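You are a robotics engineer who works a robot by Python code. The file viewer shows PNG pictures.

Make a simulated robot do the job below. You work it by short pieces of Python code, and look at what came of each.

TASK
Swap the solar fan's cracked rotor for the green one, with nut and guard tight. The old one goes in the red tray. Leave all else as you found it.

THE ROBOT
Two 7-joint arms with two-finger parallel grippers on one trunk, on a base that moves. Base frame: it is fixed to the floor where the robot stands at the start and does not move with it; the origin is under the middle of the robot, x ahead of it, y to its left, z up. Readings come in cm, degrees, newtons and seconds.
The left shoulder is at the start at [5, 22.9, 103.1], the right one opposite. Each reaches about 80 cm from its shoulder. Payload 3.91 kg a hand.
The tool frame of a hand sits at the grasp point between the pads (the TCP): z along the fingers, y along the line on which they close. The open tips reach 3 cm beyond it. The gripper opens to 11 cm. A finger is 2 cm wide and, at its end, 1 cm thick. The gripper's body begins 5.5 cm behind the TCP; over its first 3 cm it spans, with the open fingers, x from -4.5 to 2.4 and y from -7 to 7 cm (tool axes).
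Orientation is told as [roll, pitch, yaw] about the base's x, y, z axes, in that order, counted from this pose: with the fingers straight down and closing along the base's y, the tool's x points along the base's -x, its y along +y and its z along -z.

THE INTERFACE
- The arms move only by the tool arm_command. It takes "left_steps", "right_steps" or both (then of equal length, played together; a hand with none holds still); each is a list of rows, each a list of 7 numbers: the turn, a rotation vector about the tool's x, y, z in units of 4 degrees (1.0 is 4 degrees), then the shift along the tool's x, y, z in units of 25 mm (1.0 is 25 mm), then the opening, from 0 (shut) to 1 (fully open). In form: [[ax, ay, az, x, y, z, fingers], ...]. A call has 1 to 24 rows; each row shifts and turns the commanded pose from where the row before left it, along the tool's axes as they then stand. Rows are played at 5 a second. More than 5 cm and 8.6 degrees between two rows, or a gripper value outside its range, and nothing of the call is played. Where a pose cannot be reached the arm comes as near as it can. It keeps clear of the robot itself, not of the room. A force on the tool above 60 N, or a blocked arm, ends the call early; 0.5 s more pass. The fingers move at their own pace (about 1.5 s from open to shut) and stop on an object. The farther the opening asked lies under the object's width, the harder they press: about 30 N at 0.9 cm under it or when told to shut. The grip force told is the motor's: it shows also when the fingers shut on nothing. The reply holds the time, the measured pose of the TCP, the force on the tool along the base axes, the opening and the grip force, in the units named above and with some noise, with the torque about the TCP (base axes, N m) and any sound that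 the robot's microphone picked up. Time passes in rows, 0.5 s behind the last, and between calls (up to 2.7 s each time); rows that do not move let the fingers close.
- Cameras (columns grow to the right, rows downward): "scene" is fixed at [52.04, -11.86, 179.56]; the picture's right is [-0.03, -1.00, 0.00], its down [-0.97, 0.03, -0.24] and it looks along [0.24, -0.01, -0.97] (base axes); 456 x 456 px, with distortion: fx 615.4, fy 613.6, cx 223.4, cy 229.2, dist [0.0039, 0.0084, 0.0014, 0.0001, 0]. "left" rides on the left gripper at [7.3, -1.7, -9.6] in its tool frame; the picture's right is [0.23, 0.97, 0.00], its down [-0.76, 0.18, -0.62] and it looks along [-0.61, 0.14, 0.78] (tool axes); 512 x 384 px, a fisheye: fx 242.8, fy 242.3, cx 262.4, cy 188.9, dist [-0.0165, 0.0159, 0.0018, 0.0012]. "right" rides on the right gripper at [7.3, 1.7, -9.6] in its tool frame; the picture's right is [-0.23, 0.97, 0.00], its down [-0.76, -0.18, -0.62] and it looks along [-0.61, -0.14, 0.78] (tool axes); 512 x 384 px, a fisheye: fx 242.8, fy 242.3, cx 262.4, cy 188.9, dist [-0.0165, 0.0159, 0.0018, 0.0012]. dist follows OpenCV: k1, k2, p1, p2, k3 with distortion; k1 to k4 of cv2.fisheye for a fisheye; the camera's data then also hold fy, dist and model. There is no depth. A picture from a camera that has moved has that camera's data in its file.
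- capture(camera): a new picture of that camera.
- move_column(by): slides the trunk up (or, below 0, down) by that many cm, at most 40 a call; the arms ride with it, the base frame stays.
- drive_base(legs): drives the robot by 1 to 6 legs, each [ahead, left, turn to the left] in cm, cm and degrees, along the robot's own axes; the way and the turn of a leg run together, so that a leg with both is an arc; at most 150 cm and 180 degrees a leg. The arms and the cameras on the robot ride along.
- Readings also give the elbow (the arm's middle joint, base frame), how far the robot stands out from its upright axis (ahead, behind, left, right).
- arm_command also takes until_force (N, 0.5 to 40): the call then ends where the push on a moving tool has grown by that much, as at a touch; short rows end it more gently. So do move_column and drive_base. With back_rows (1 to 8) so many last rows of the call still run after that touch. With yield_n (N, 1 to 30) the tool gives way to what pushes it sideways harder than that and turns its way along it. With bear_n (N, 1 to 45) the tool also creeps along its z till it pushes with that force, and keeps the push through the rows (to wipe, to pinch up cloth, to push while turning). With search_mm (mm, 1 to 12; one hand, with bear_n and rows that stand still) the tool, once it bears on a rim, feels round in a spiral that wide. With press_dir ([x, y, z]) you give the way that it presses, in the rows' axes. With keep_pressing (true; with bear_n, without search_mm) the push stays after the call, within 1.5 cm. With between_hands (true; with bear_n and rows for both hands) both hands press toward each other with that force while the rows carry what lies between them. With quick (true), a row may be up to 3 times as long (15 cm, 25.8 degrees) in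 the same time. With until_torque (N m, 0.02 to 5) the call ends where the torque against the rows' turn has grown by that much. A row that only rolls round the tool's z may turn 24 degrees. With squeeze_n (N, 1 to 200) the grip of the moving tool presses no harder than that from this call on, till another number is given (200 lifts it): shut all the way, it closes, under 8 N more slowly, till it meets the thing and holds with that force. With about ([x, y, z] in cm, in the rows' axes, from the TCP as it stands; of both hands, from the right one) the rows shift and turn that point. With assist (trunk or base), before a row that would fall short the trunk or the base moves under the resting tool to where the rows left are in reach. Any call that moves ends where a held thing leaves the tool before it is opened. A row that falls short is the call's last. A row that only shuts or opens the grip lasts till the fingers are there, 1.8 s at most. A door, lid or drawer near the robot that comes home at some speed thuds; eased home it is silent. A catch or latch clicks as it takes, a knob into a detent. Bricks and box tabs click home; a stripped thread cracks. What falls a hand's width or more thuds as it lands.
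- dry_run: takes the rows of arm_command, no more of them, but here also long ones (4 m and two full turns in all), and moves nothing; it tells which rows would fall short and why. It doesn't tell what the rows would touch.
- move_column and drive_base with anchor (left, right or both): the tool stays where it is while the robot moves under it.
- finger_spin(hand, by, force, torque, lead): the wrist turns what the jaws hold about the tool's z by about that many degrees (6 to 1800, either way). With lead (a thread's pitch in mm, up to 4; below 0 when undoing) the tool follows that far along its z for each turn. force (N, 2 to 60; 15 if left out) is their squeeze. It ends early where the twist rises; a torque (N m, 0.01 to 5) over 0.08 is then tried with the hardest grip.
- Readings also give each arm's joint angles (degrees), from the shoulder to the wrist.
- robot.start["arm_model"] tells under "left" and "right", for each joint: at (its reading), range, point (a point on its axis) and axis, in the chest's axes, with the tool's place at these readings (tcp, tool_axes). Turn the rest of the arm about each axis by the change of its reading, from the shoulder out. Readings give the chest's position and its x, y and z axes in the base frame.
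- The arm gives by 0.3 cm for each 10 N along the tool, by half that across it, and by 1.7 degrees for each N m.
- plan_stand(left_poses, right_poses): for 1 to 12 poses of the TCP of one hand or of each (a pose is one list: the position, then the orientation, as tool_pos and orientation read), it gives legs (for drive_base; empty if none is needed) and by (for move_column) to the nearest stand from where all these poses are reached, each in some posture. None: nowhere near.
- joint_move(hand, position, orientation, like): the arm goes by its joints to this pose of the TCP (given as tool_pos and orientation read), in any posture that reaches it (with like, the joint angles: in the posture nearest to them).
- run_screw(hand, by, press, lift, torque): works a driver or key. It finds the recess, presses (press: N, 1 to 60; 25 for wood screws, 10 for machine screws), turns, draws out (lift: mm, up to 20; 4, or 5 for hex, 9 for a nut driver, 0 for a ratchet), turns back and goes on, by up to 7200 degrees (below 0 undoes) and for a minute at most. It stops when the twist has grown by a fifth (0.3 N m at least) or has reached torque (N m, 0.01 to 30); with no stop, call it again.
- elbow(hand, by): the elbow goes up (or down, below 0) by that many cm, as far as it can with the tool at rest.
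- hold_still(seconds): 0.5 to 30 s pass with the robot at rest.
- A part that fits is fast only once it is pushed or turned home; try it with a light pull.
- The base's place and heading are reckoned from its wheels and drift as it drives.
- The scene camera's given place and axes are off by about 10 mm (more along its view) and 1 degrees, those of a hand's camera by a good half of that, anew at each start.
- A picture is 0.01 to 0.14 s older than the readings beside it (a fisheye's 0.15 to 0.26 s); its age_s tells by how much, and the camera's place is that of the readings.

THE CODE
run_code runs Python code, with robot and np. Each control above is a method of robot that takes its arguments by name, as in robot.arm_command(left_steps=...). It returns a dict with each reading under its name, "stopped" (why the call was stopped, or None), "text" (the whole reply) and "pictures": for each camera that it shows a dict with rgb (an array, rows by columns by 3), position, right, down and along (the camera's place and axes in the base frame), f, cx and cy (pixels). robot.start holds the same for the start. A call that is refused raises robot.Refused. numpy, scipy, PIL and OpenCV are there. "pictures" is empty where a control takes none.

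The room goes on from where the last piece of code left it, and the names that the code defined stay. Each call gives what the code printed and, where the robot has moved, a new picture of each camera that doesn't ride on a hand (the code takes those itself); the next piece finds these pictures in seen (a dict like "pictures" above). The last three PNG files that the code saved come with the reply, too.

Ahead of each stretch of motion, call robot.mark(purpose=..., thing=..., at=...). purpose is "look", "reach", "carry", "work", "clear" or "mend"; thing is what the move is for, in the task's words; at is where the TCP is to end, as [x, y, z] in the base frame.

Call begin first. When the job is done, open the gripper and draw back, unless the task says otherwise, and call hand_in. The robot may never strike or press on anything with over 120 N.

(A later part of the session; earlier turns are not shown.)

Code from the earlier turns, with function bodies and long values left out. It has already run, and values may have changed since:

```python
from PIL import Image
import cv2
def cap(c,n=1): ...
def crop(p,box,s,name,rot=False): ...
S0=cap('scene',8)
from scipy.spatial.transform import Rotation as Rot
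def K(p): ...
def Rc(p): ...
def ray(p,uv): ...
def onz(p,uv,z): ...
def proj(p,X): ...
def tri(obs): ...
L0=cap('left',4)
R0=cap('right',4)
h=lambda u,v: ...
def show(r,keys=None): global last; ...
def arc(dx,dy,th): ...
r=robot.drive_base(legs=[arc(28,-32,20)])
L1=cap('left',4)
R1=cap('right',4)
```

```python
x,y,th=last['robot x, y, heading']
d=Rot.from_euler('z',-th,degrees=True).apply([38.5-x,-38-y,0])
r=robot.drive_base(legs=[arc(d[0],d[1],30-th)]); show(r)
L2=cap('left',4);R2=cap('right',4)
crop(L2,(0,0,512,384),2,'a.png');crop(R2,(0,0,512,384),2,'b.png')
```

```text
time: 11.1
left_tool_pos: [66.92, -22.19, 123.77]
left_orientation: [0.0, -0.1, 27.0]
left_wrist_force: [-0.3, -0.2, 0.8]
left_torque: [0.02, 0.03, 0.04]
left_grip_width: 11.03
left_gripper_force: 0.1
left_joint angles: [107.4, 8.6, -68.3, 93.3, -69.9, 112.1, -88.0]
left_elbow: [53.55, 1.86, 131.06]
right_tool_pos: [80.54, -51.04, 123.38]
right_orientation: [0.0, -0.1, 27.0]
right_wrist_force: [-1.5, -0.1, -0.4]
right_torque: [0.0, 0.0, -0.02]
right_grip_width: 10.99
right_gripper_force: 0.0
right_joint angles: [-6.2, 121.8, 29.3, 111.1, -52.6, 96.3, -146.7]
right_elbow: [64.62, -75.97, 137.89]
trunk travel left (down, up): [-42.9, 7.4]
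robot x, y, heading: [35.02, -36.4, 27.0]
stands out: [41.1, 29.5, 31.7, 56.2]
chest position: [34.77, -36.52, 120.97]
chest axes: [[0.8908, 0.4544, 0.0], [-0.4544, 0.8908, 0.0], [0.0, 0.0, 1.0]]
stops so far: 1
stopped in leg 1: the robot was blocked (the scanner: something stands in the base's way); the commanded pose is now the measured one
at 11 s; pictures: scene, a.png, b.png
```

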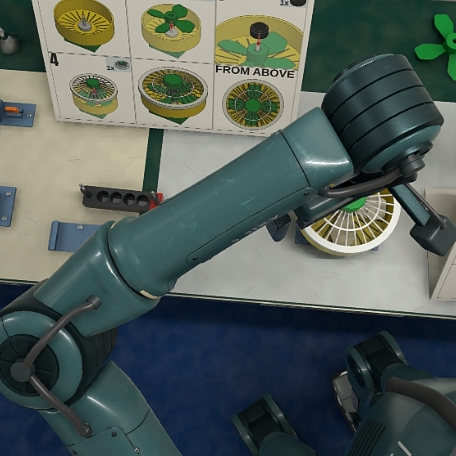

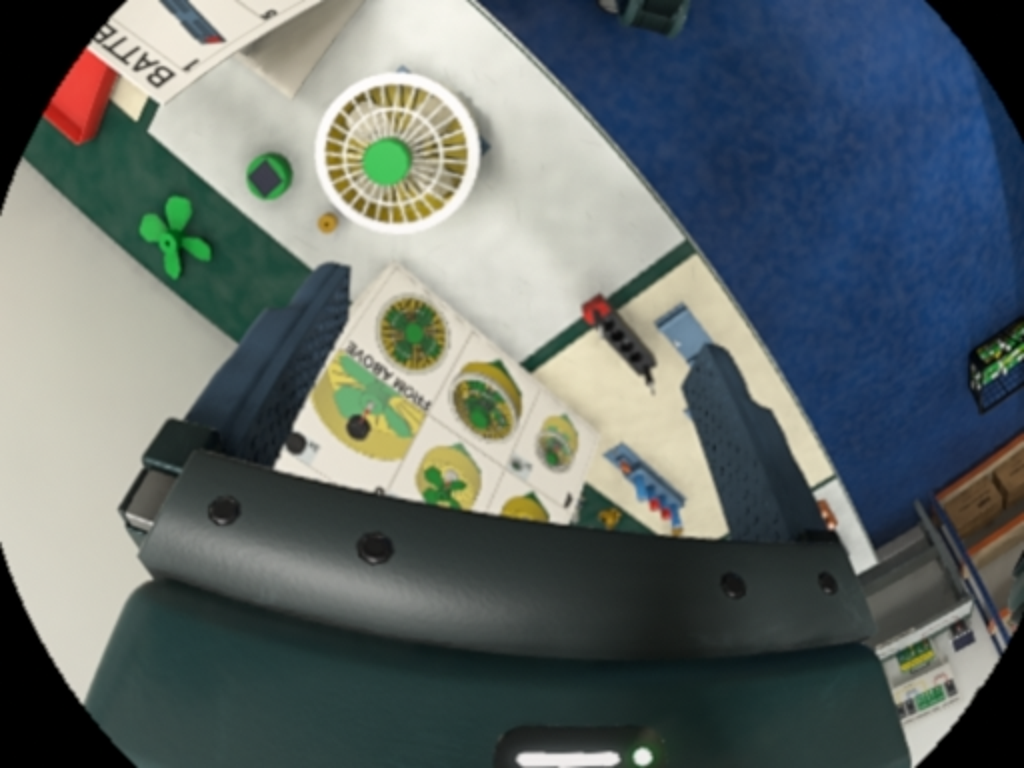

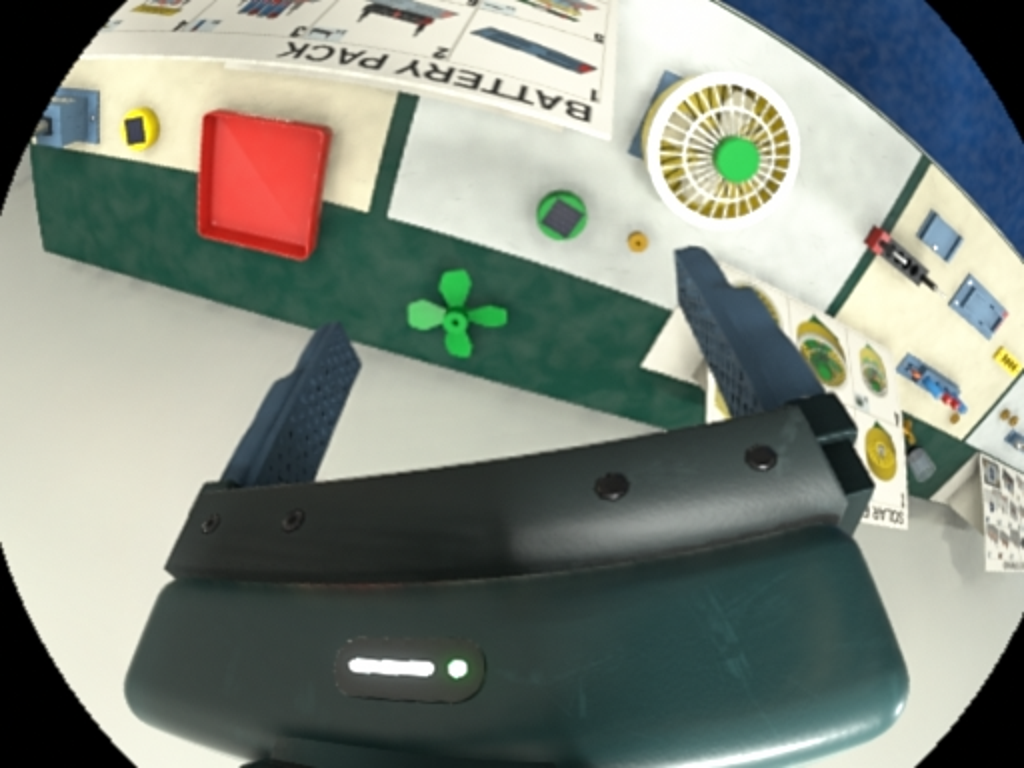

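```python
S2=cap('scene',6)
crop(S2,(200,290,456,456),4,'a.png')
print(tri([(S2,(259,412)),(L2,h(655,12))]))
print(tri([(S2,(262,396)),(L2,h(628,24))]),tri([(S2,(235,412)),(L2,h(678,34))]))
print('knob',tri([(L1,h(363,224)),(R1,h(726,224)),(L2,h(386,161)),(R2,h(739,159))]),tri([(L2,h(386,161)),(R2,h(739,159))]))
print('rotor',tri([(L2,h(167,243)),(R2,h(455,323))]),onz(R2,h(455,323),78.5),onz(R1,h(482,382),78.5),onz(L2,h(167,243),78.5))
for uv in [(207,111),(332,128),(310,260),(196,234)]: print('tray',onz(R2,h(*uv),78.5))
fan=[77,-31,85,0,0,30]
for x in [107,109,111]:
    r=robot.plan_stand(left_poses=[fan],right_poses=[fan,[x,-54,80,0,0,0],[95,-82,83,0,0,0]]);print(r['text'])
```

```text
(array([ 46.11, -18.43,  68.48]), [0.76, 0.76])
(array([ 48.72, -19.26,  62.8 ]), [0.6, 0.6]) (array([ 46.13, -14.3 ,  68.44]), [0.84, 0.84])
knob (array([ 76.87, -30.91,  88.67]), [0.43, 0.23, 0.11, 0.19]) (array([ 76.76, -30.87,  88.54]), [0.08, 0.08])
rotor (array([107.59, -53.74,  79.87]), [0.09, 0.09]) [108.58 -53.73  78.5 ] [108.48 -53.61  78.5 ] [108.66 -54.43  78.5 ]
tray [ 84.32 -89.87  78.5 ]
tray [ 85.36 -72.42  78.5 ]
tray [103.06 -74.22  78.5 ]
tray [101.62 -92.38  78.5 ]
legs: [[0.0, -7.5, 0.0]]
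by: -10.0
legs: [[0.0, -7.5, 0.0]]
by: -10.0
legs: [[0.0, -7.5, 0.0], [0.0, 0.0, 15.0]]
by: -30.0
at 11 s; pictures: scene, a.png
```

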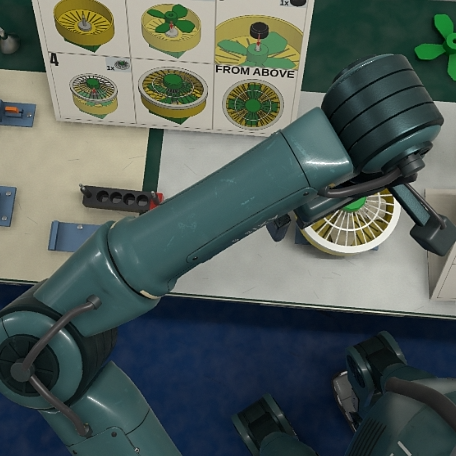

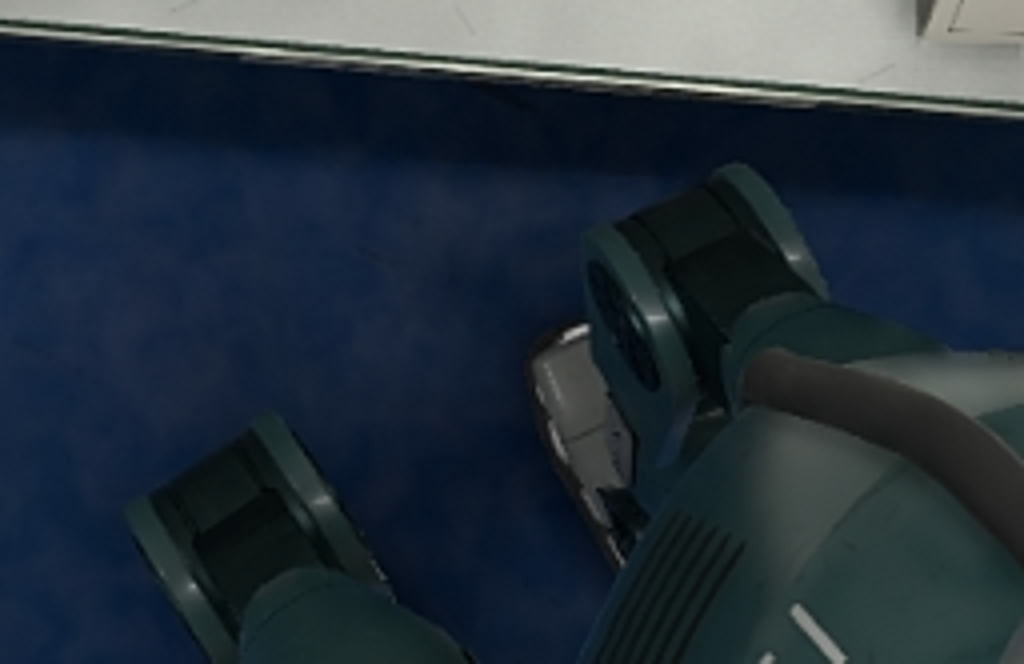

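```python
from scipy.spatial.transform import Slerp
from scipy.interpolate import PchipInterpolator
R00=np.diag([-1.,1,-1])
def Rof(rpy): return Rot.from_euler('xyz',rpy,degrees=True).as_matrix()@R00
def rpy_of(R): return Rot.from_matrix(R@R00).as_euler('xyz',degrees=True)
def pose(hand,r=None):
    r=r or last
    return np.array(r[hand+'_tool_pos'],float),Rof(r[hand+'_orientation'])
def rows_from(poses,grips):
    rows=[]
    for (p0,Ra),(p1,Rb),g in zip(poses[:-1],poses[1:],grips):
        rv=Rot.from_matrix(Ra.T@Rb).as_rotvec(degrees=True)/4; s=Ra.T@(p1-p0)/2.5
        rows.append([float(v) for v in (*rv,*s,np.clip(g,0,1))])
    return rows
def path(hand,wps,g0,g1=None,n=None,vmax=3.0,wmax=7.0,start=None):
    """smooth path through waypoints [(pos,R)], eased at both ends"""
    g1=g0 if g1 is None else g1
    P=[start or pose(hand)]+[(np.array(p,float),R if np.ndim(R)==2 else Rof(R)) for p,R in wps]
    seg=[max(np.linalg.norm(b[0]-a[0])/vmax,np.degrees(Rot.from_matrix(a[1].T@b[1]).magnitude())/wmax,1e-3) for a,b in zip(P[:-1],P[1:])]
    s=np.r_[0,np.cumsum(seg)]
    if n is None: n=int(min(24,max(2,np.ceil(s[-1])+2)))
    w=np.minimum(1,np.minimum(np.arange(1,n+1),np.arange(n,0,-1))/3.); u=np.r_[0,np.cumsum(w)]/w.sum()*s[-1]; u=np.clip(u,0,s[-1])
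    f=PchipInterpolator(s,np.array([p for p,_ in P])); sl=Slerp(s,Rot.from_matrix([R for _,R in P]))
    poses=[(f(t),sl(t).as_matrix()) for t in u]
    return rows_from(poses,[g1]*n if g0==g1 else list(np.linspace(g0,g1,n+1)[1:]))
def brief(r,hands=('left','right')):
    global last
    last=r
    other={'left':'right_','right':'left_'}
    for l in r['text'].split('\n'):
        if l.startswith(('chest axes','stands out','trunk travel')): continue
        if len(hands)==1 and l.startswith(other[hands[0]]): continue
        print(l)
def go(hand,rows,**kw):
    r=robot.arm_command(**{hand+'_steps':rows},**kw); brief(r,(hand,)); return r
rows=path('left',[([76.8,-30.9,95.5],[0,0,20])],1,0.68)
print(len(rows),robot.dry_run(left_steps=rows)['text'])
robot.mark(purpose='reach',thing="guard",at=[76.8,-30.9,90.5])
r=go('left',rows)
L3=cap('left',4);crop(L3,(0,0,512,384),2,'a.png')
R3=cap('right',4);crop(R3,(0,0,512,384),2,'b.png')
```

```text
13 every row is in reach
time: 14.2
left_tool_pos: [76.68, -31.12, 95.63]
left_orientation: [0.1, -0.1, 20.2]
left_wrist_force: [0.4, -0.7, 0.5]
left_torque: [-0.01, -0.02, 0.0]
left_grip_width: 7.47
left_gripper_force: 0.0
left_joint angles: [87.5, -11.1, -99.1, 73.2, -90.0, 81.1, -102.5]
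left_elbow: [59.13, -7.03, 119.31]
left joints allow a turn about the tool's z of: [60.0, -270.0]
robot x, y, heading: [35.02, -36.4, 27.0]
chest position: [34.66, -36.49, 120.83]
stops so far: 1
at 14 s; pictures: scene, a.png, b.png
```

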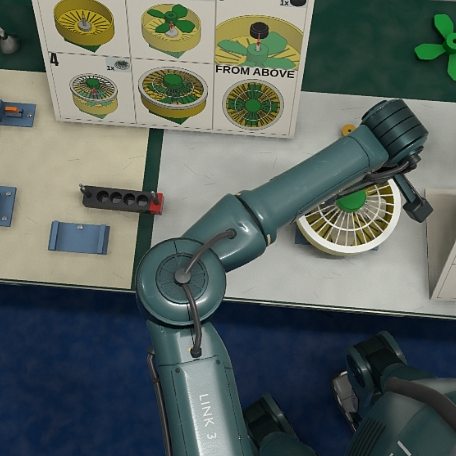

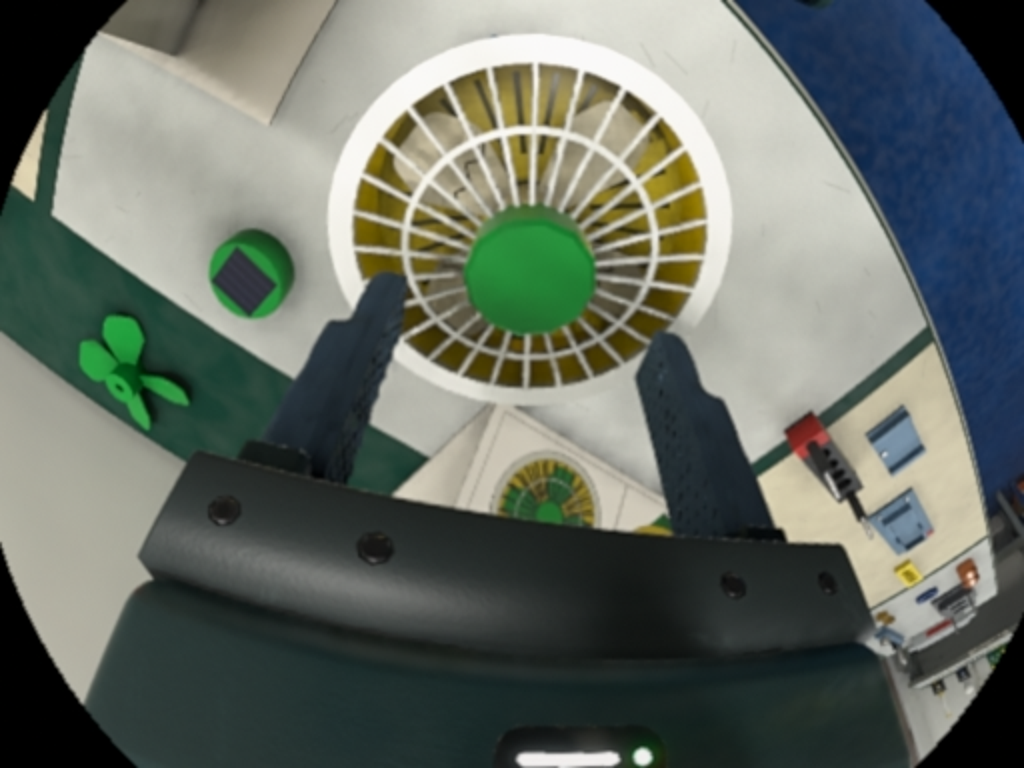

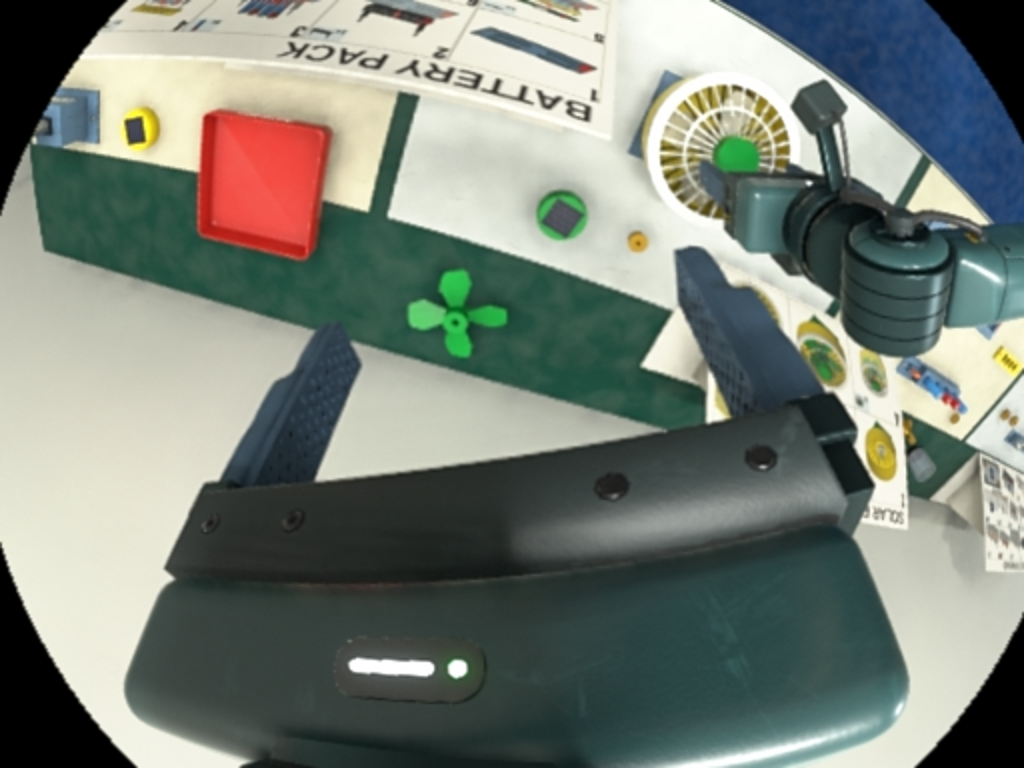

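```python
def ortho(p,c,z,half,res):
    n=int(2*half/res); g=(np.arange(n)-(n-1)/2)*res
    X=np.stack([c[0]-g[:,None]+0*g[None,:],c[1]-g[None,:]+0*g[:,None],np.full((n,n),z)],-1).reshape(-1,3)
    uv=proj(p,X).reshape(n,n,2).astype(np.float32)
    return cv2.remap(p['rgb'],uv[...,0],uv[...,1],cv2.INTER_CUBIC)
def cross(im,res,step=1):
    im=im.copy();n=im.shape[0];c=(n-1)/2
    for k in range(-30,31):
        t=int(round(c+k*step/res))
        if 0<=t<n:
            cv2.line(im,(t,int(c)-4),(t,int(c)+4),(255,0,0),1);cv2.line(im,(int(c)-4,t),(int(c)+4,t),(255,0,0),1)
    return im
ims=[cross(ortho(p,[76.8,-30.9],88.6,4,.02),.02) for p in [L1,L2,L3,R1,R2,S0]]
Image.fromarray(np.vstack([np.hstack(ims[:3]),np.hstack(ims[3:])])).save('a.png')
def overlay(p,pts,box,s,name):
    im=np.array(Image.fromarray(p['rgb']).crop(box).resize(((box[2]-box[0])*s,(box[3]-box[1])*s),Image.BICUBIC))
    for u,v in proj(p,np.array(pts)):
        cv2.circle(im,(int(round((u-box[0]+.5)*s-.5)),int(round((v-box[1]+.5)*s-.5))),2,(255,0,0),-1)
    Image.fromarray(im).save(name)
p,R=pose('left');w=last['left_grip_width']/2
pts=[p+R@np.array([x,y,z]) for x in(-1,0,1) for y in(-w,w) for z in (3,2,1,0,-1,-2,-3)]
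overlay(L3,pts,(150,90,380,260),5,'b.png')
print(R.T@(L3['position']-p),R.T@Rc(L3))
```

```text
[ 7.17 -1.71 -9.49] [[ 0.23 -0.76 -0.61]
 [ 0.97  0.18  0.14]
 [ 0.   -0.62  0.78]]
at 14 s; pictures: a.png, b.png
```

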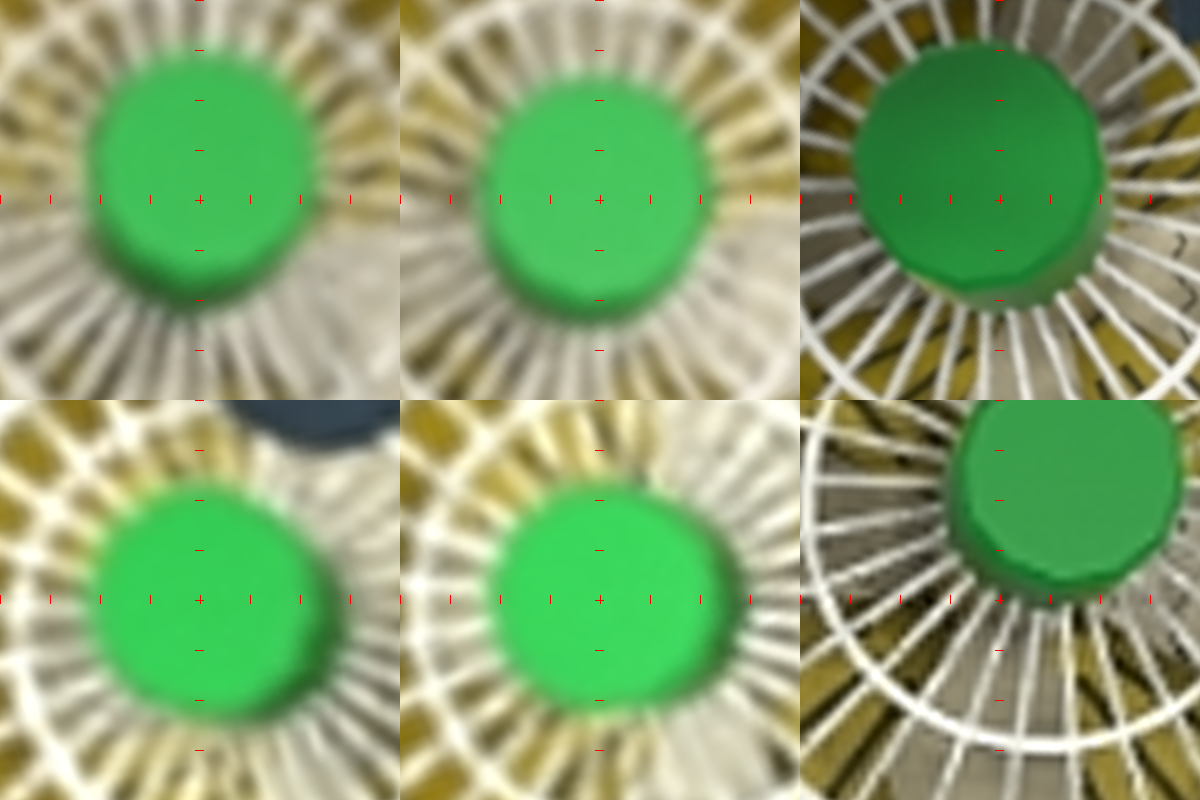

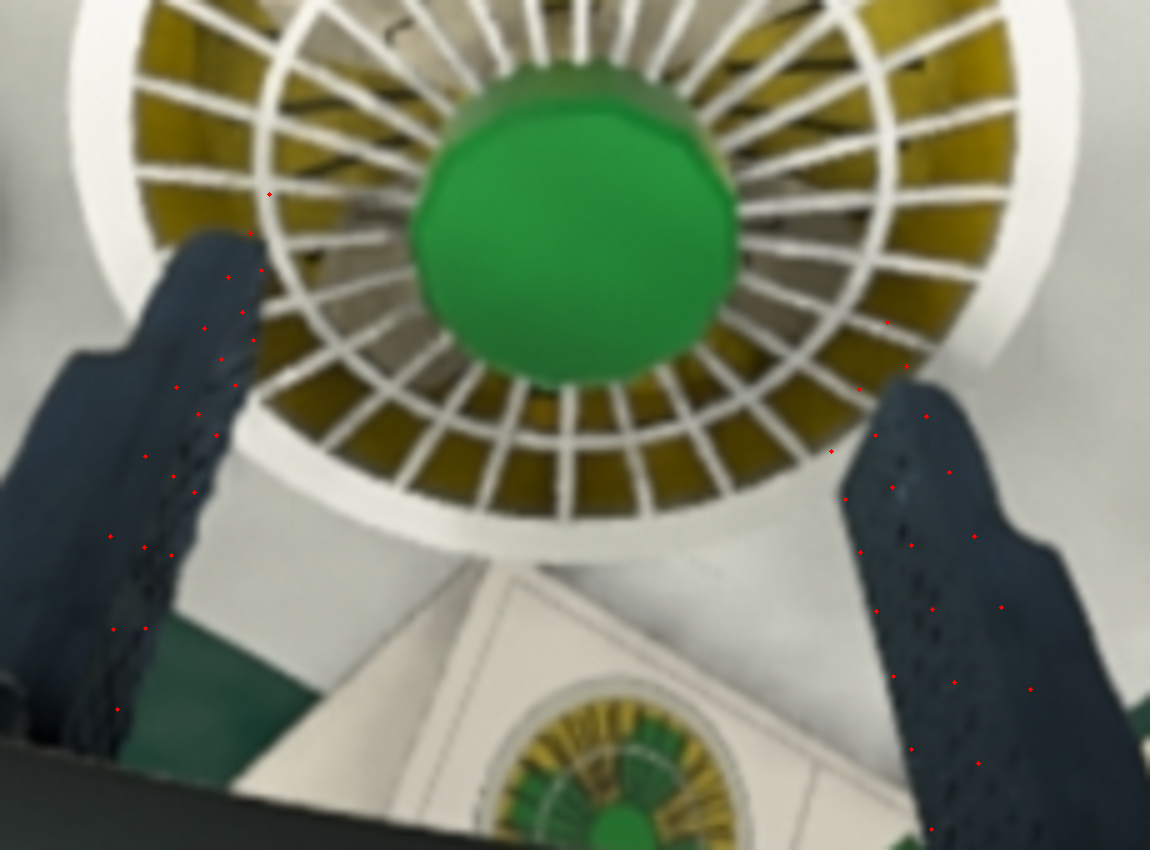

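```python
def zoom(p,c,half,s,gam=1.0,grid=10):
    box=(int(c[0]-half),int(c[1]-half),int(c[0]+half),int(c[1]+half))
    a=(255*(p['rgb']/255.)**gam).astype(np.uint8)
    im=np.array(Image.fromarray(a).crop(box).resize((2*half*s,2*half*s),Image.BICUBIC))
    if grid:
        for u in range(box[0],box[2]):
            if u%grid==0:
                x=int((u-box[0]+.5)*s);cv2.putText(im,str(u),(x-12,12),0,.4,(255,0,0),1)
                for v in range(box[1],box[3]):
                    if v%grid==0:
                        y=int((v-box[1]+.5)*s);cv2.circle(im,(x,y),1,(255,0,0),-1);cv2.putText(im,str(v),(0,y+4),0,.4,(255,0,0),1)
    return im
def sheet(ims,cols,name):
    while len(ims)%cols: ims.append(np.zeros_like(ims[0]))
    Image.fromarray(np.vstack([np.hstack(ims[i:i+cols]) for i in range(0,len(ims),cols)])).save(name)
L3=cap('left',12);R3=cap('right',12)
sheet([zoom(L2,(162,150),30,10,.55),zoom(L2,(358,190),30,10,.55),zoom(L3,(190,155),30,10,.55),zoom(L3,(335,185),30,10,.55)],2,'a.png')
sheet([zoom(R3,(162,180),30,10,.55),zoom(R3,(352,142),30,10,.55)],2,'b.png')
```

```text
at 14 s; pictures: a.png, b.png
```

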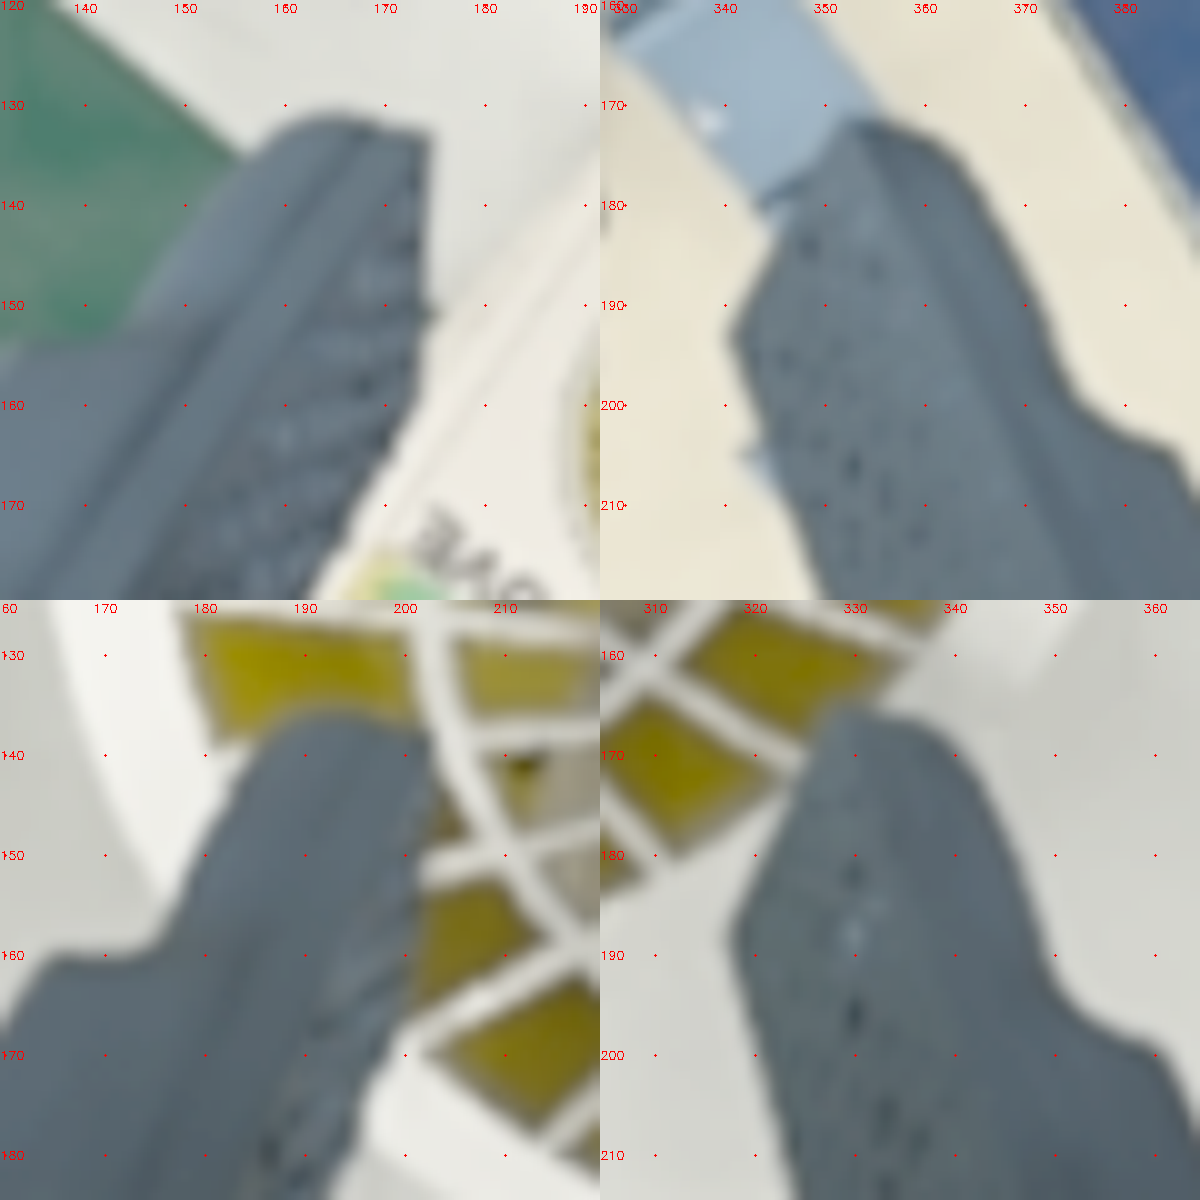

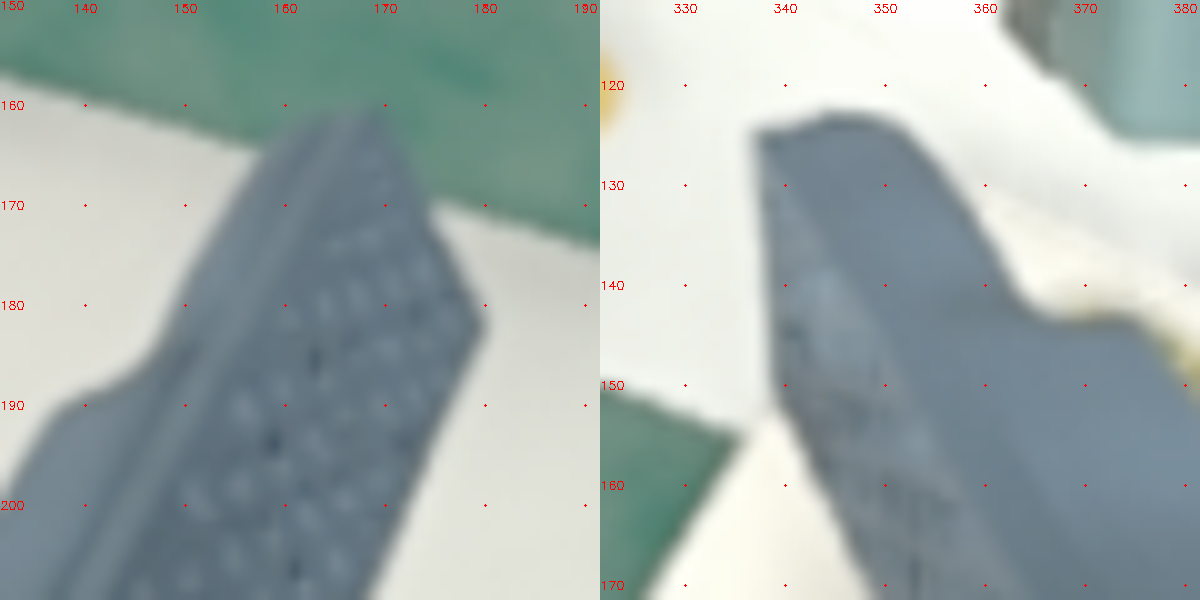

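```python
from scipy.optimize import least_squares
from scipy.ndimage import map_coordinates
NOM={'left':(np.array([7.3,-1.7,-9.6]),None),'right':(np.array([7.3,1.7,-9.6]),None)}
def orth(M):
    u,s,vt=np.linalg.svd(M);return u@vt
Rl=orth(R00.T@Rc(L0)); M=np.diag([1,-1.,1]); Rr=M@Rl@np.diag([-1.,1,1])
print(Rl,Rr,R00.T@Rc(R0))
NOM={'left':(np.array([7.3,-1.7,-9.6]),Rl),'right':(np.array([7.3,1.7,-9.6]),Rr)}
def setpose(p,pos,R):
    q=dict(p);q['position']=np.array(pos);q['right'],q['down'],q['along']=R[:,0],R[:,1],R[:,2];return q
def corr(p,cam,e):
    dR=Rot.from_rotvec(np.radians(e[3:])).as_matrix()
    if cam=='scene': return setpose(p,p['position']+e[:3],dR@Rc(p))
    Rt=orth(Rc(p))@NOM[cam][1].T
    return setpose(p,p['position']+Rt@e[:3],Rt@dR@NOM[cam][1])
def toolcam(cam,e):
    return setpose(L0,NOM[cam][0]+e[:3],Rot.from_rotvec(np.radians(e[3:])).as_matrix()@NOM[cam][1])
FING={'left':[((1,-5.5),(174.8,132.4)),((-1,-5.5),(173.6,159)),((1,5.5),(352.2,171)),((-1,5.5),(340.2,193)),
              ((1,-3.74),(203,137.5)),((-1,-3.74),(200.8,164)),((1,3.74),(327.5,164.6)),((-1,3.74),(317.2,188.3))],
      'right':[((1,-5.5),(169.3,159.6)),((-1,-5.5),(180.7,181.7)),((1,5.5),(336.4,124.2)),((-1,5.5),(338.8,150.8))]}
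sift=cv2.SIFT_create(contrastThreshold=0.02)
def feats(p,cam):
    c=[88,-30];half=70;res=.14
    im=ortho(p,c,76.5,half,res);n=im.shape[0]
    kp,de=sift.detectAndCompute(cv2.cvtColor(im,cv2.COLOR_RGB2GRAY),None)
    X=np.array([[c[0]-(k.pt[1]-(n-1)/2)*res,c[1]-(k.pt[0]-(n-1)/2)*res,76.5] for k in kp]);uv=proj(p,X)
    H,W=p['rgb'].shape[:2]
    ok=(uv[:,0]>6)&(uv[:,0]<W-6)&(uv[:,1]>6)&(uv[:,1]<H-6)&(np.array([k.size for k in kp])<25)&(X[:,0]>58)
    if cam!='scene': ok&=(uv[:,1]<265)
    return X[ok],uv[ok],de[ok]
VIEWS=[]
def addview(p,cam,st): VIEWS.append(dict(p=p,cam=cam,st=st,f=feats(p,cam)))
for a in [(S0,'scene',2),(L1,'left',1),(R1,'right',1),(L2,'left',2),(R2,'right',2),(L3,'left',2)]: addview(*a)
def rays(p,uv):
    if p['model']=='fisheye':
        x=(uv[:,0]-p['cx'])/p['f']; y=(uv[:,1]-p['cy'])/p['fy']; td=np.hypot(x,y); k=p['dist']; t=td.copy()
        for i in range(8):
            t-= (t*(1+k[0]*t**2+k[1]*t**4+k[2]*t**6+k[3]*t**8)-td)/(1+3*k[0]*t**2+5*k[1]*t**4+7*k[2]*t**6+9*k[3]*t**8)
        return np.stack([x/td*np.sin(t),y/td*np.sin(t),np.cos(t)],1)
    n=cv2.undistortPoints(uv.reshape(-1,1,2).astype(float),K(p),np.array(p['dist'])).reshape(-1,2)
    d=np.c_[n,np.ones(len(n))];return d/np.linalg.norm(d,axis=1)[:,None]
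def tracks():
    par={}
    def find(a):
        while par.setdefault(a,a)!=a:a=par[a]
        return a
    for i,A in enumerate(VIEWS):
        for j in range(i):
            B=VIEWS[j]
            D=np.linalg.norm(A['f'][2][:,None]-B['f'][2][None],axis=2)
            D[np.linalg.norm(A['f'][0][:,None]-B['f'][0][None],axis=2)>6]=600
            for a in range(len(D)):
                o=np.argsort(D[a])[:2]
                if D[a,o[0]]<220 and D[a,o[0]]<.7*D[a,o[1]] and D[:,o[0]].argmin()==a: par[find((i,a))]=find((j,int(o[0])))
    T={}
    for a in list(par):T.setdefault(find(a),[]).append(a)
    return [t for t in T.values() if len({i for i,_ in t})==len(t)]
T=tracks();print(len(T),[sum(any(i==k for i,_ in t) for t in T) for k in range(len(VIEWS))])
def BA(T):
    nv=len(VIEWS);Dc=np.zeros((len(T),nv,3));Mk=np.zeros((len(T),nv))
    for k,t in enumerate(T):
        for i,a in t: Dc[k,i]=rays(VIEWS[i]['p'],VIEWS[i]['f'][1][a:a+1])[0];Mk[k,i]=1
    F=np.array([v['p']['f'] for v in VIEWS])
    def cams(x):
        E={'left':x[:6],'right':x[6:12],'scene':x[12:18]};out=[]
        for i,v in enumerate(VIEWS):
            q=corr(v['p'],v['cam'],E[v['cam']]);n=x[24+6*i:30+6*i]
            q=setpose(q,q['position']+n[:3],Rot.from_rotvec(np.radians(n[3:])).as_matrix()@Rc(q))
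            if v['st']==1:
                Rz=Rot.from_euler('z',x[20],degrees=True).as_matrix();c=np.array([28,-32,0.])
                q=setpose(q,c+Rz@(q['position']-c)+[x[18],x[19],0],Rz@Rc(q))
            out.append(q)
        return E,out
    def res(x,full=False):
        E,C=cams(x);O=np.array([c['position'] for c in C]);D=np.einsum('vij,kvj->kvi',np.array([Rc(c) for c in C]),Dc)
        P=(np.eye(3)-D[...,None]*D[...,None,:])*Mk[...,None,None];W=np.ones_like(Mk)
        for it in range(2):
            Pw=P*W[...,None,None]**2
            X=np.linalg.solve(Pw.sum(1),np.einsum('kvij,vj->ki',Pw,O)[...,None])[...,0]
            W=F/np.linalg.norm(X[:,None]-O,axis=2)
        e=np.einsum('kvij,kvj->kvi',P,X[:,None]-O)*W[...,None]
        r1=e[Mk>0]/.4; m=np.linalg.norm(r1,axis=1,keepdims=True)+1e-9; r1=r1*np.sqrt(2*np.log1p(m**2/2))/m
        fr=[]
        for cam in FING:
            pts=np.array([[a*x[21],y+np.sign(y)*x[23],x[22]] for (a,y),_ in FING[cam]])
            fr.append((proj(toolcam(cam,E[cam]),pts)-np.array([uv for _,uv in FING[cam]])).ravel()/.5)
        sig=np.r_[[.35]*3,[.35]*3,[.35]*3,[.35]*3,[1]*3,[.8]*3,.3,.3,.3,.05,.6,.05,np.tile([.07]*3+[.06]*3,nv)]
        if full:return X,np.linalg.norm(e,axis=2),fr
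        return np.r_[r1.ravel(),np.concatenate(fr),(x-x0)/sig]
    x0=np.zeros(24+6*nv);x0[21]=1;x0[22]=2.6
    s=least_squares(res,x0)
    sd=np.sqrt(np.diag(np.linalg.inv(s.jac.T@s.jac)))
    print(s.x[:24].reshape(4,6));print(sd[:24].reshape(4,6))
    X,e,fr=res(s.x,True);print('median px',np.median(e[Mk>0]),'fingers',[np.abs(f*.5).max() for f in fr])
    return (*cams(s.x),X,e,s.x)
E,C,X,e,xs=BA(T)
ok=(e.max(1)<.8)&((e>0).sum(1)>2)
print(X[ok][np.argsort(X[ok][:,2])][:30])
```

```text
[[ 0.23 -0.76 -0.61]
 [ 0.97  0.18  0.14]
 [ 0.   -0.62  0.78]] [[-0.23 -0.76 -0.61]
 [ 0.97 -0.18 -0.14]
 [-0.   -0.62  0.78]] [[-0.23 -0.76 -0.61]
 [ 0.97 -0.18 -0.14]
 [-0.   -0.62  0.78]]
405 [63, 207, 174, 230, 167, 70]
[[ 0.21 -0.13  0.41  0.5   0.17 -0.57]
 [ 0.03  0.91 -0.57  0.71  0.04  0.25]
 [-1.44  0.85 -0.08 -0.05  0.58  0.18]
 [-0.02 -0.07 -0.01  0.94  3.    0.01]]
[[0.07 0.04 0.23 0.13 0.15 0.11]
 [0.06 0.05 0.23 0.12 0.15 0.11]
 [0.41 0.56 0.38 0.31 0.25 0.17]
 [0.09 0.09 0.06 0.01 0.24 0.04]]
median px 0.29494337745568006 fingers [np.float64(0.7807799786892531), np.float64(0.42393326448518565)]
[[102.27 -52.69  77.22]
 [ 90.78   2.23  77.25]
 [ 94.97 -63.68  77.28]
 [ 78.15  -0.59  77.34]
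 [ 91.97  -0.13  77.35]
 [ 91.97  -0.13  77.35]
 [ 91.48 -34.15  77.37]
 [ 75.9   -0.73  77.53]
 [ 89.69  -2.59  77.58]
 [ 76.94  24.96  77.6 ]
 [ 75.89  14.22  77.61]
 [100.05 -90.42  77.78]
 [ 74.67   8.36  77.82]
 [ 81.67  25.49  78.04]
 [ 74.32   9.24  78.13]
 [ 71.78  14.25  78.2 ]
 [ 74.    15.93  78.26]
 [108.6  -58.44  78.39]
 [105.69 -56.63  78.41]
 [102.95 -54.82  78.43]
 [112.32 -52.77  78.45]
 [ 79.49  27.45  79.02]
 [110.87 -59.26  79.07]
 [104.09 -51.54  79.25]
 [ 93.88  -4.56  79.52]
 [ 93.66  -6.65  79.98]
 [ 95.45  -0.06  80.89]
 [ 81.86  11.05  81.1 ]
 [ 93.48 -14.17  81.11]
 [ 96.74  10.68  81.3 ]]
at 14 s; pictures: none, as the robot has not moved
```

```python
cS,cL1,cR1,cL2,cR2,cL3=C
print(tri([(cL2,h(386,161)),(cR2,h(739,159)),(cL1,h(363,224)),(cR1,h(726,224))]))
def samp(p,X,ch):
    uv=proj(p,X);return map_coordinates(p['rgb'].astype(float)@ch,[uv[:,1],uv[:,0]],order=3)
def circ_pts(p,c,r,z,dr,mode,ch=(.3,.3,.4),angs=None):
    out=[];angs=np.radians(np.arange(0,360,4) if angs is None else angs);rr=r+np.linspace(-dr,dr,61)
    X=np.stack([c[0]+np.cos(angs)[:,None]*rr,c[1]+np.sin(angs)[:,None]*rr,np.full((len(angs),61),z)],-1)
    v=samp(p,X.reshape(-1,3),np.array(ch)).reshape(len(angs),61)
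    g={'up':np.gradient(v,axis=1),'down':-np.gradient(v,axis=1),'ridge':v,'valley':-v}[mode]
    k=g.argmax(1);ok=(k>2)&(k<58)
    return proj(p,X[np.arange(len(angs)),k][ok])
def circ_fit(obs,x0,fixz=False,fixr=False):
    Rs=[(p['position'],rays(p,uv)@Rc(p).T,p['f']) for p,uv in obs]
    def f(x):
        o=[]
        for O,D,F in Rs:
            t=(x[2]-O[2])/D[:,2];P=O+D*t[:,None];o.append((np.hypot(P[:,0]-x[0],P[:,1]-x[1])-x[3])*F/t)
        return np.r_[np.concatenate(o),fixz*(x[2]-x0[2])*1e3,fixr*(x[3]-x0[3])*1e3]
    s=least_squares(f,x0,loss='soft_l1',f_scale=.3);s=least_squares(f,s.x,loss='cauchy',f_scale=.4) if not(fixz or fixr) else s
    return s.x,np.median(np.abs(s.fun))
ims=[cross(ortho(p,[76.8,-30.9],87,10,.05),.05) for p in [cL1,cL2,cL3,cR1,cR2,cS]]
sheet(ims,3,'a.png')
ims=[cross(ortho(p,[76.8,-30.9],89.6,4,.02),.02) for p in [cL1,cL2,cL3,cR1,cR2,cS]]
sheet(ims,3,'b.png')
```

```text
(array([ 76.48, -31.16,  89.57]), [0.06, 0.07, 0.07, 0.08])
at 14 s; pictures: a.png, b.png
```

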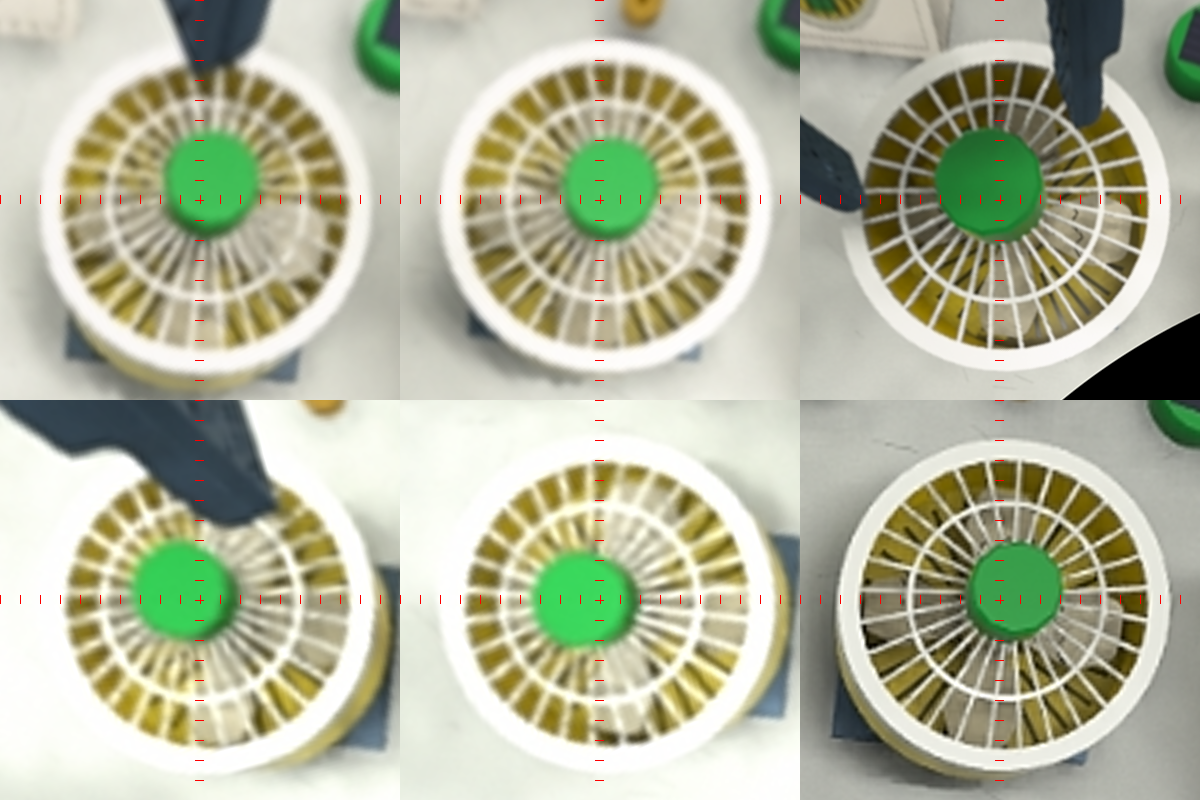

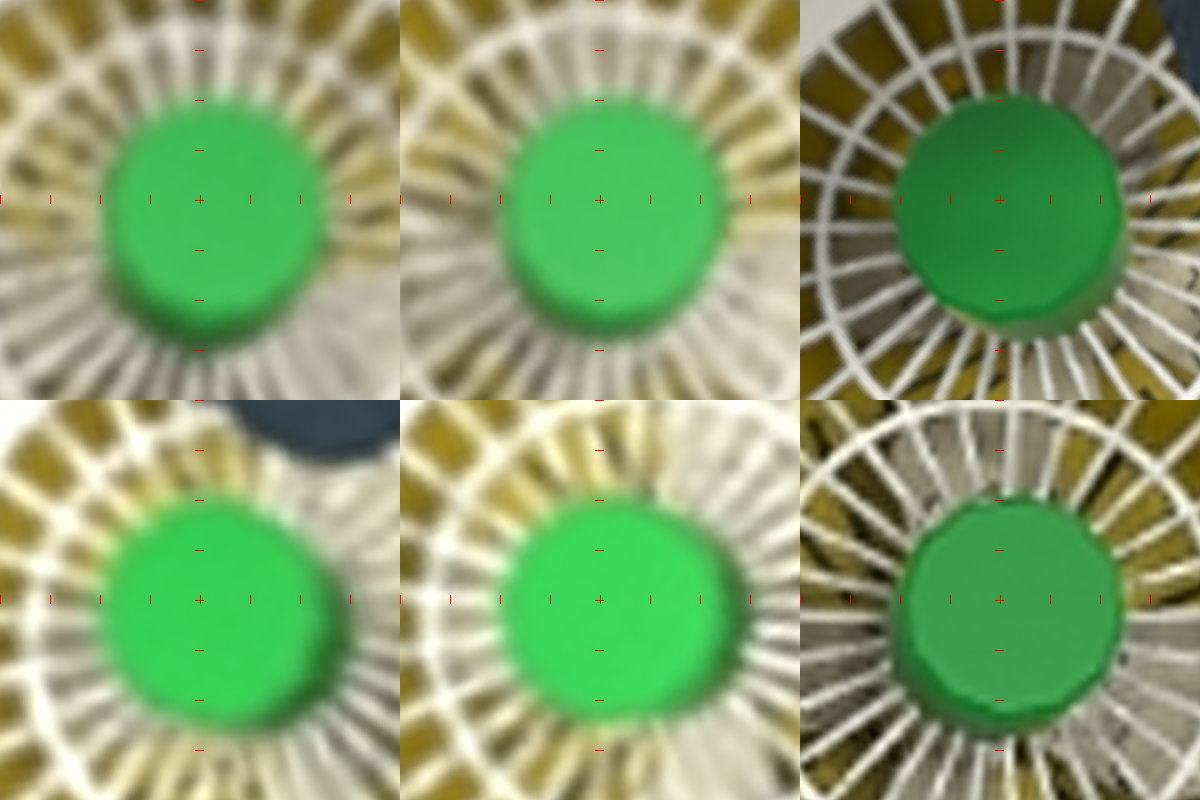

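```python
c=[76.6,-31.15]
print('ring',circ_fit([(p,circ_pts(p,c,4.85,87,.5,'ridge')) for p in C],[*c,87,4.85]))
print('inner',circ_fit([(p,circ_pts(p,c,7.15,86.8,.5,'up')) for p in C],[*c,87,7.15]))
G=(-.5,1,-.5)
print('knob',circ_fit([(p,circ_pts(p,c,2.2,89.6,.3,'down',G)) for p in C],[*c,89.6,2.2]))
for p in [cS,cL3]:
    uv=circ_pts(p,c,2.2,89.5,.3,'down',G,np.arange(0,360,2));P=np.array([onz(p,u,89.5) for u in uv])
    a=np.arctan2(P[:,1]-c[1],P[:,0]-c[0]);rr=np.hypot(P[:,1]-c[1],P[:,0]-c[0])
    for n in (10,12,14):
        A=np.stack([np.ones_like(a)]+[f(k*a) for k in(1,2,3,4,n) for f in(np.cos,np.sin)],1);w=np.linalg.lstsq(A,rr,rcond=None)[0]
        print(n,round(np.hypot(*w[-2:]),4),'vertex at',np.degrees(np.arctan2(w[-1],w[-2]))/n)
a=np.radians(np.arange(0,360,10))
overlay(cL3,[[c[0]+2.25*np.cos(t),c[1]+2.25*np.sin(t),z] for t in a for z in(89.5,87.5)],(210,85,320,185),9,'a.png')
print(cL3['position']-Rof(last['left_orientation'])@(NOM['left'][0]+E['left'][:3]))
```

```text
ring (array([ 76.57, -31.14,  87.56,   4.85]), np.float64(0.20612275397955981))
inner (array([ 76.54, -31.15,  86.93,   7.18]), np.float64(0.264280644107899))
knob (array([ 76.57, -31.14,  89.62,   2.24]), np.float64(0.2203078976518902))
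10 0.0039 vertex at -15.414978953784516
12 0.0232 vertex at -6.7801900046367285
14 0.0044 vertex at 9.403751180262828
10 0.0068 vertex at 14.230641731277453
12 0.0241 vertex at -6.714290990771108
14 0.0028 vertex at -6.004140729098921
[ 76.74 -31.01  95.57]
at 14 s; pictures: a.png
```

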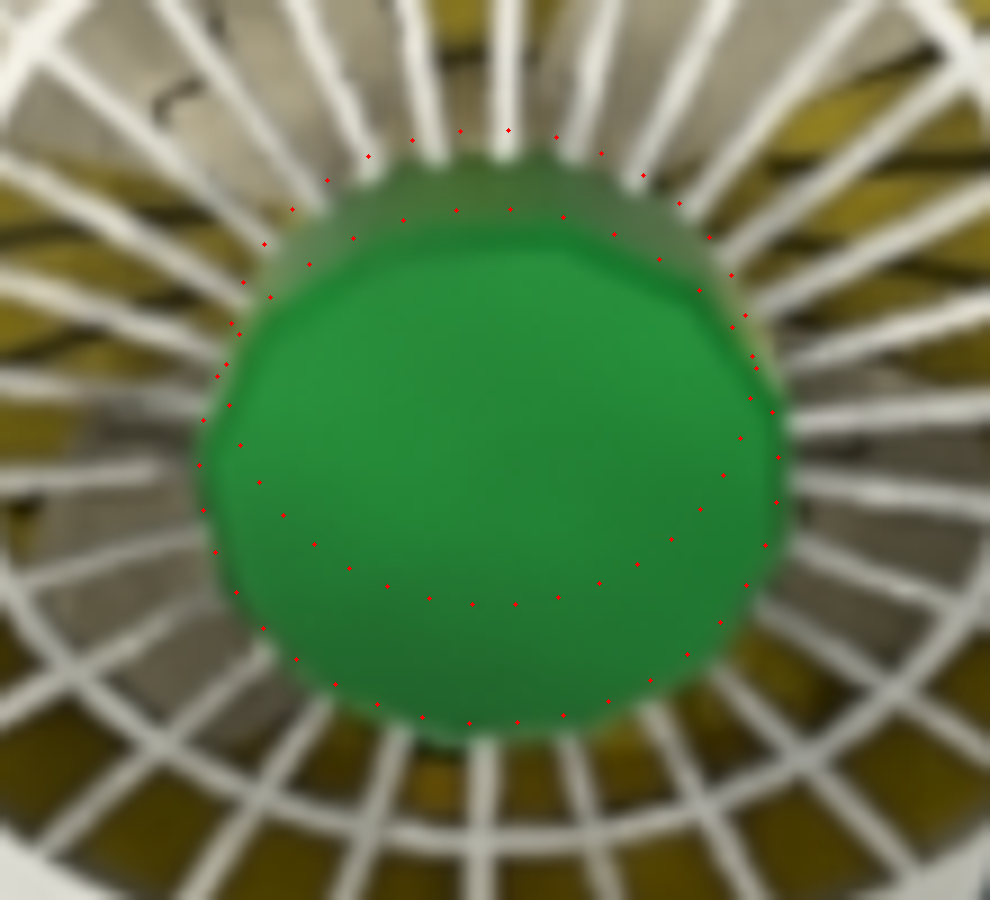

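```python
def cap(c,n=6):
    acc=[];P=[];Rs=[]
    for i in range(n):
        p=robot.capture(camera=c)['pictures'][c];acc.append(p['rgb'].astype(float));P.append(p['position']);Rs.append(Rc(p))
    p=setpose(p,np.mean(P,0),orth(np.mean(Rs,0))); p['rgb']=np.mean(acc,0).round().clip(0,255).astype(np.uint8);p['sd']=np.std(P,0)
    if c!='scene':
        p['Rt']=Rc(p)@NOM[c][1].T;p['tcp']=p['position']-p['Rt']@NOM[c][0]
    return p
def ccap(c,n=6): return corr(cap(c,n),c,E[c])
q=cap('left',10);print(q['tcp'],q['sd'],rpy_of(q['Rt']))
FAN=np.array([76.57,-31.14])
rows=path('left',[([*FAN,93.5],[0,0,8.3]),([*FAN,91.45],[0,0,8.3])],.68,.55,vmax=1.0,wmax=5,start=(q['tcp'],q['Rt']))
r=go('left',rows,until_force=6)
L4=cap('left',10);print(L4['tcp']);crop(L4,(100,0,420,280),3,'a.png')
```

```text
[ 76.81 -31.11  95.51] [0. 0. 0.] [ 0.03 -0.09 20.09]
time: 16.5
left_tool_pos: [76.56, -31.08, 91.82]
left_orientation: [-0.3, -0.1, 8.3]
left_wrist_force: [-0.5, -0.2, 5.4]
left_torque: [-0.03, 0.0, 0.02]
left_grip_width: 5.96
left_gripper_force: 0.1
left_joint angles: [83.7, -11.2, -102.1, 72.0, -92.4, 77.5, -114.5]
left_elbow: [59.01, -7.5, 117.39]
left joints allow a turn about the tool's z of: [50.0, -290.0]
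robot x, y, heading: [35.02, -36.4, 27.0]
chest position: [34.63, -36.49, 120.84]
stops so far: 1
[ 76.56 -31.11  91.6 ]
at 17 s; pictures: scene, a.png
```

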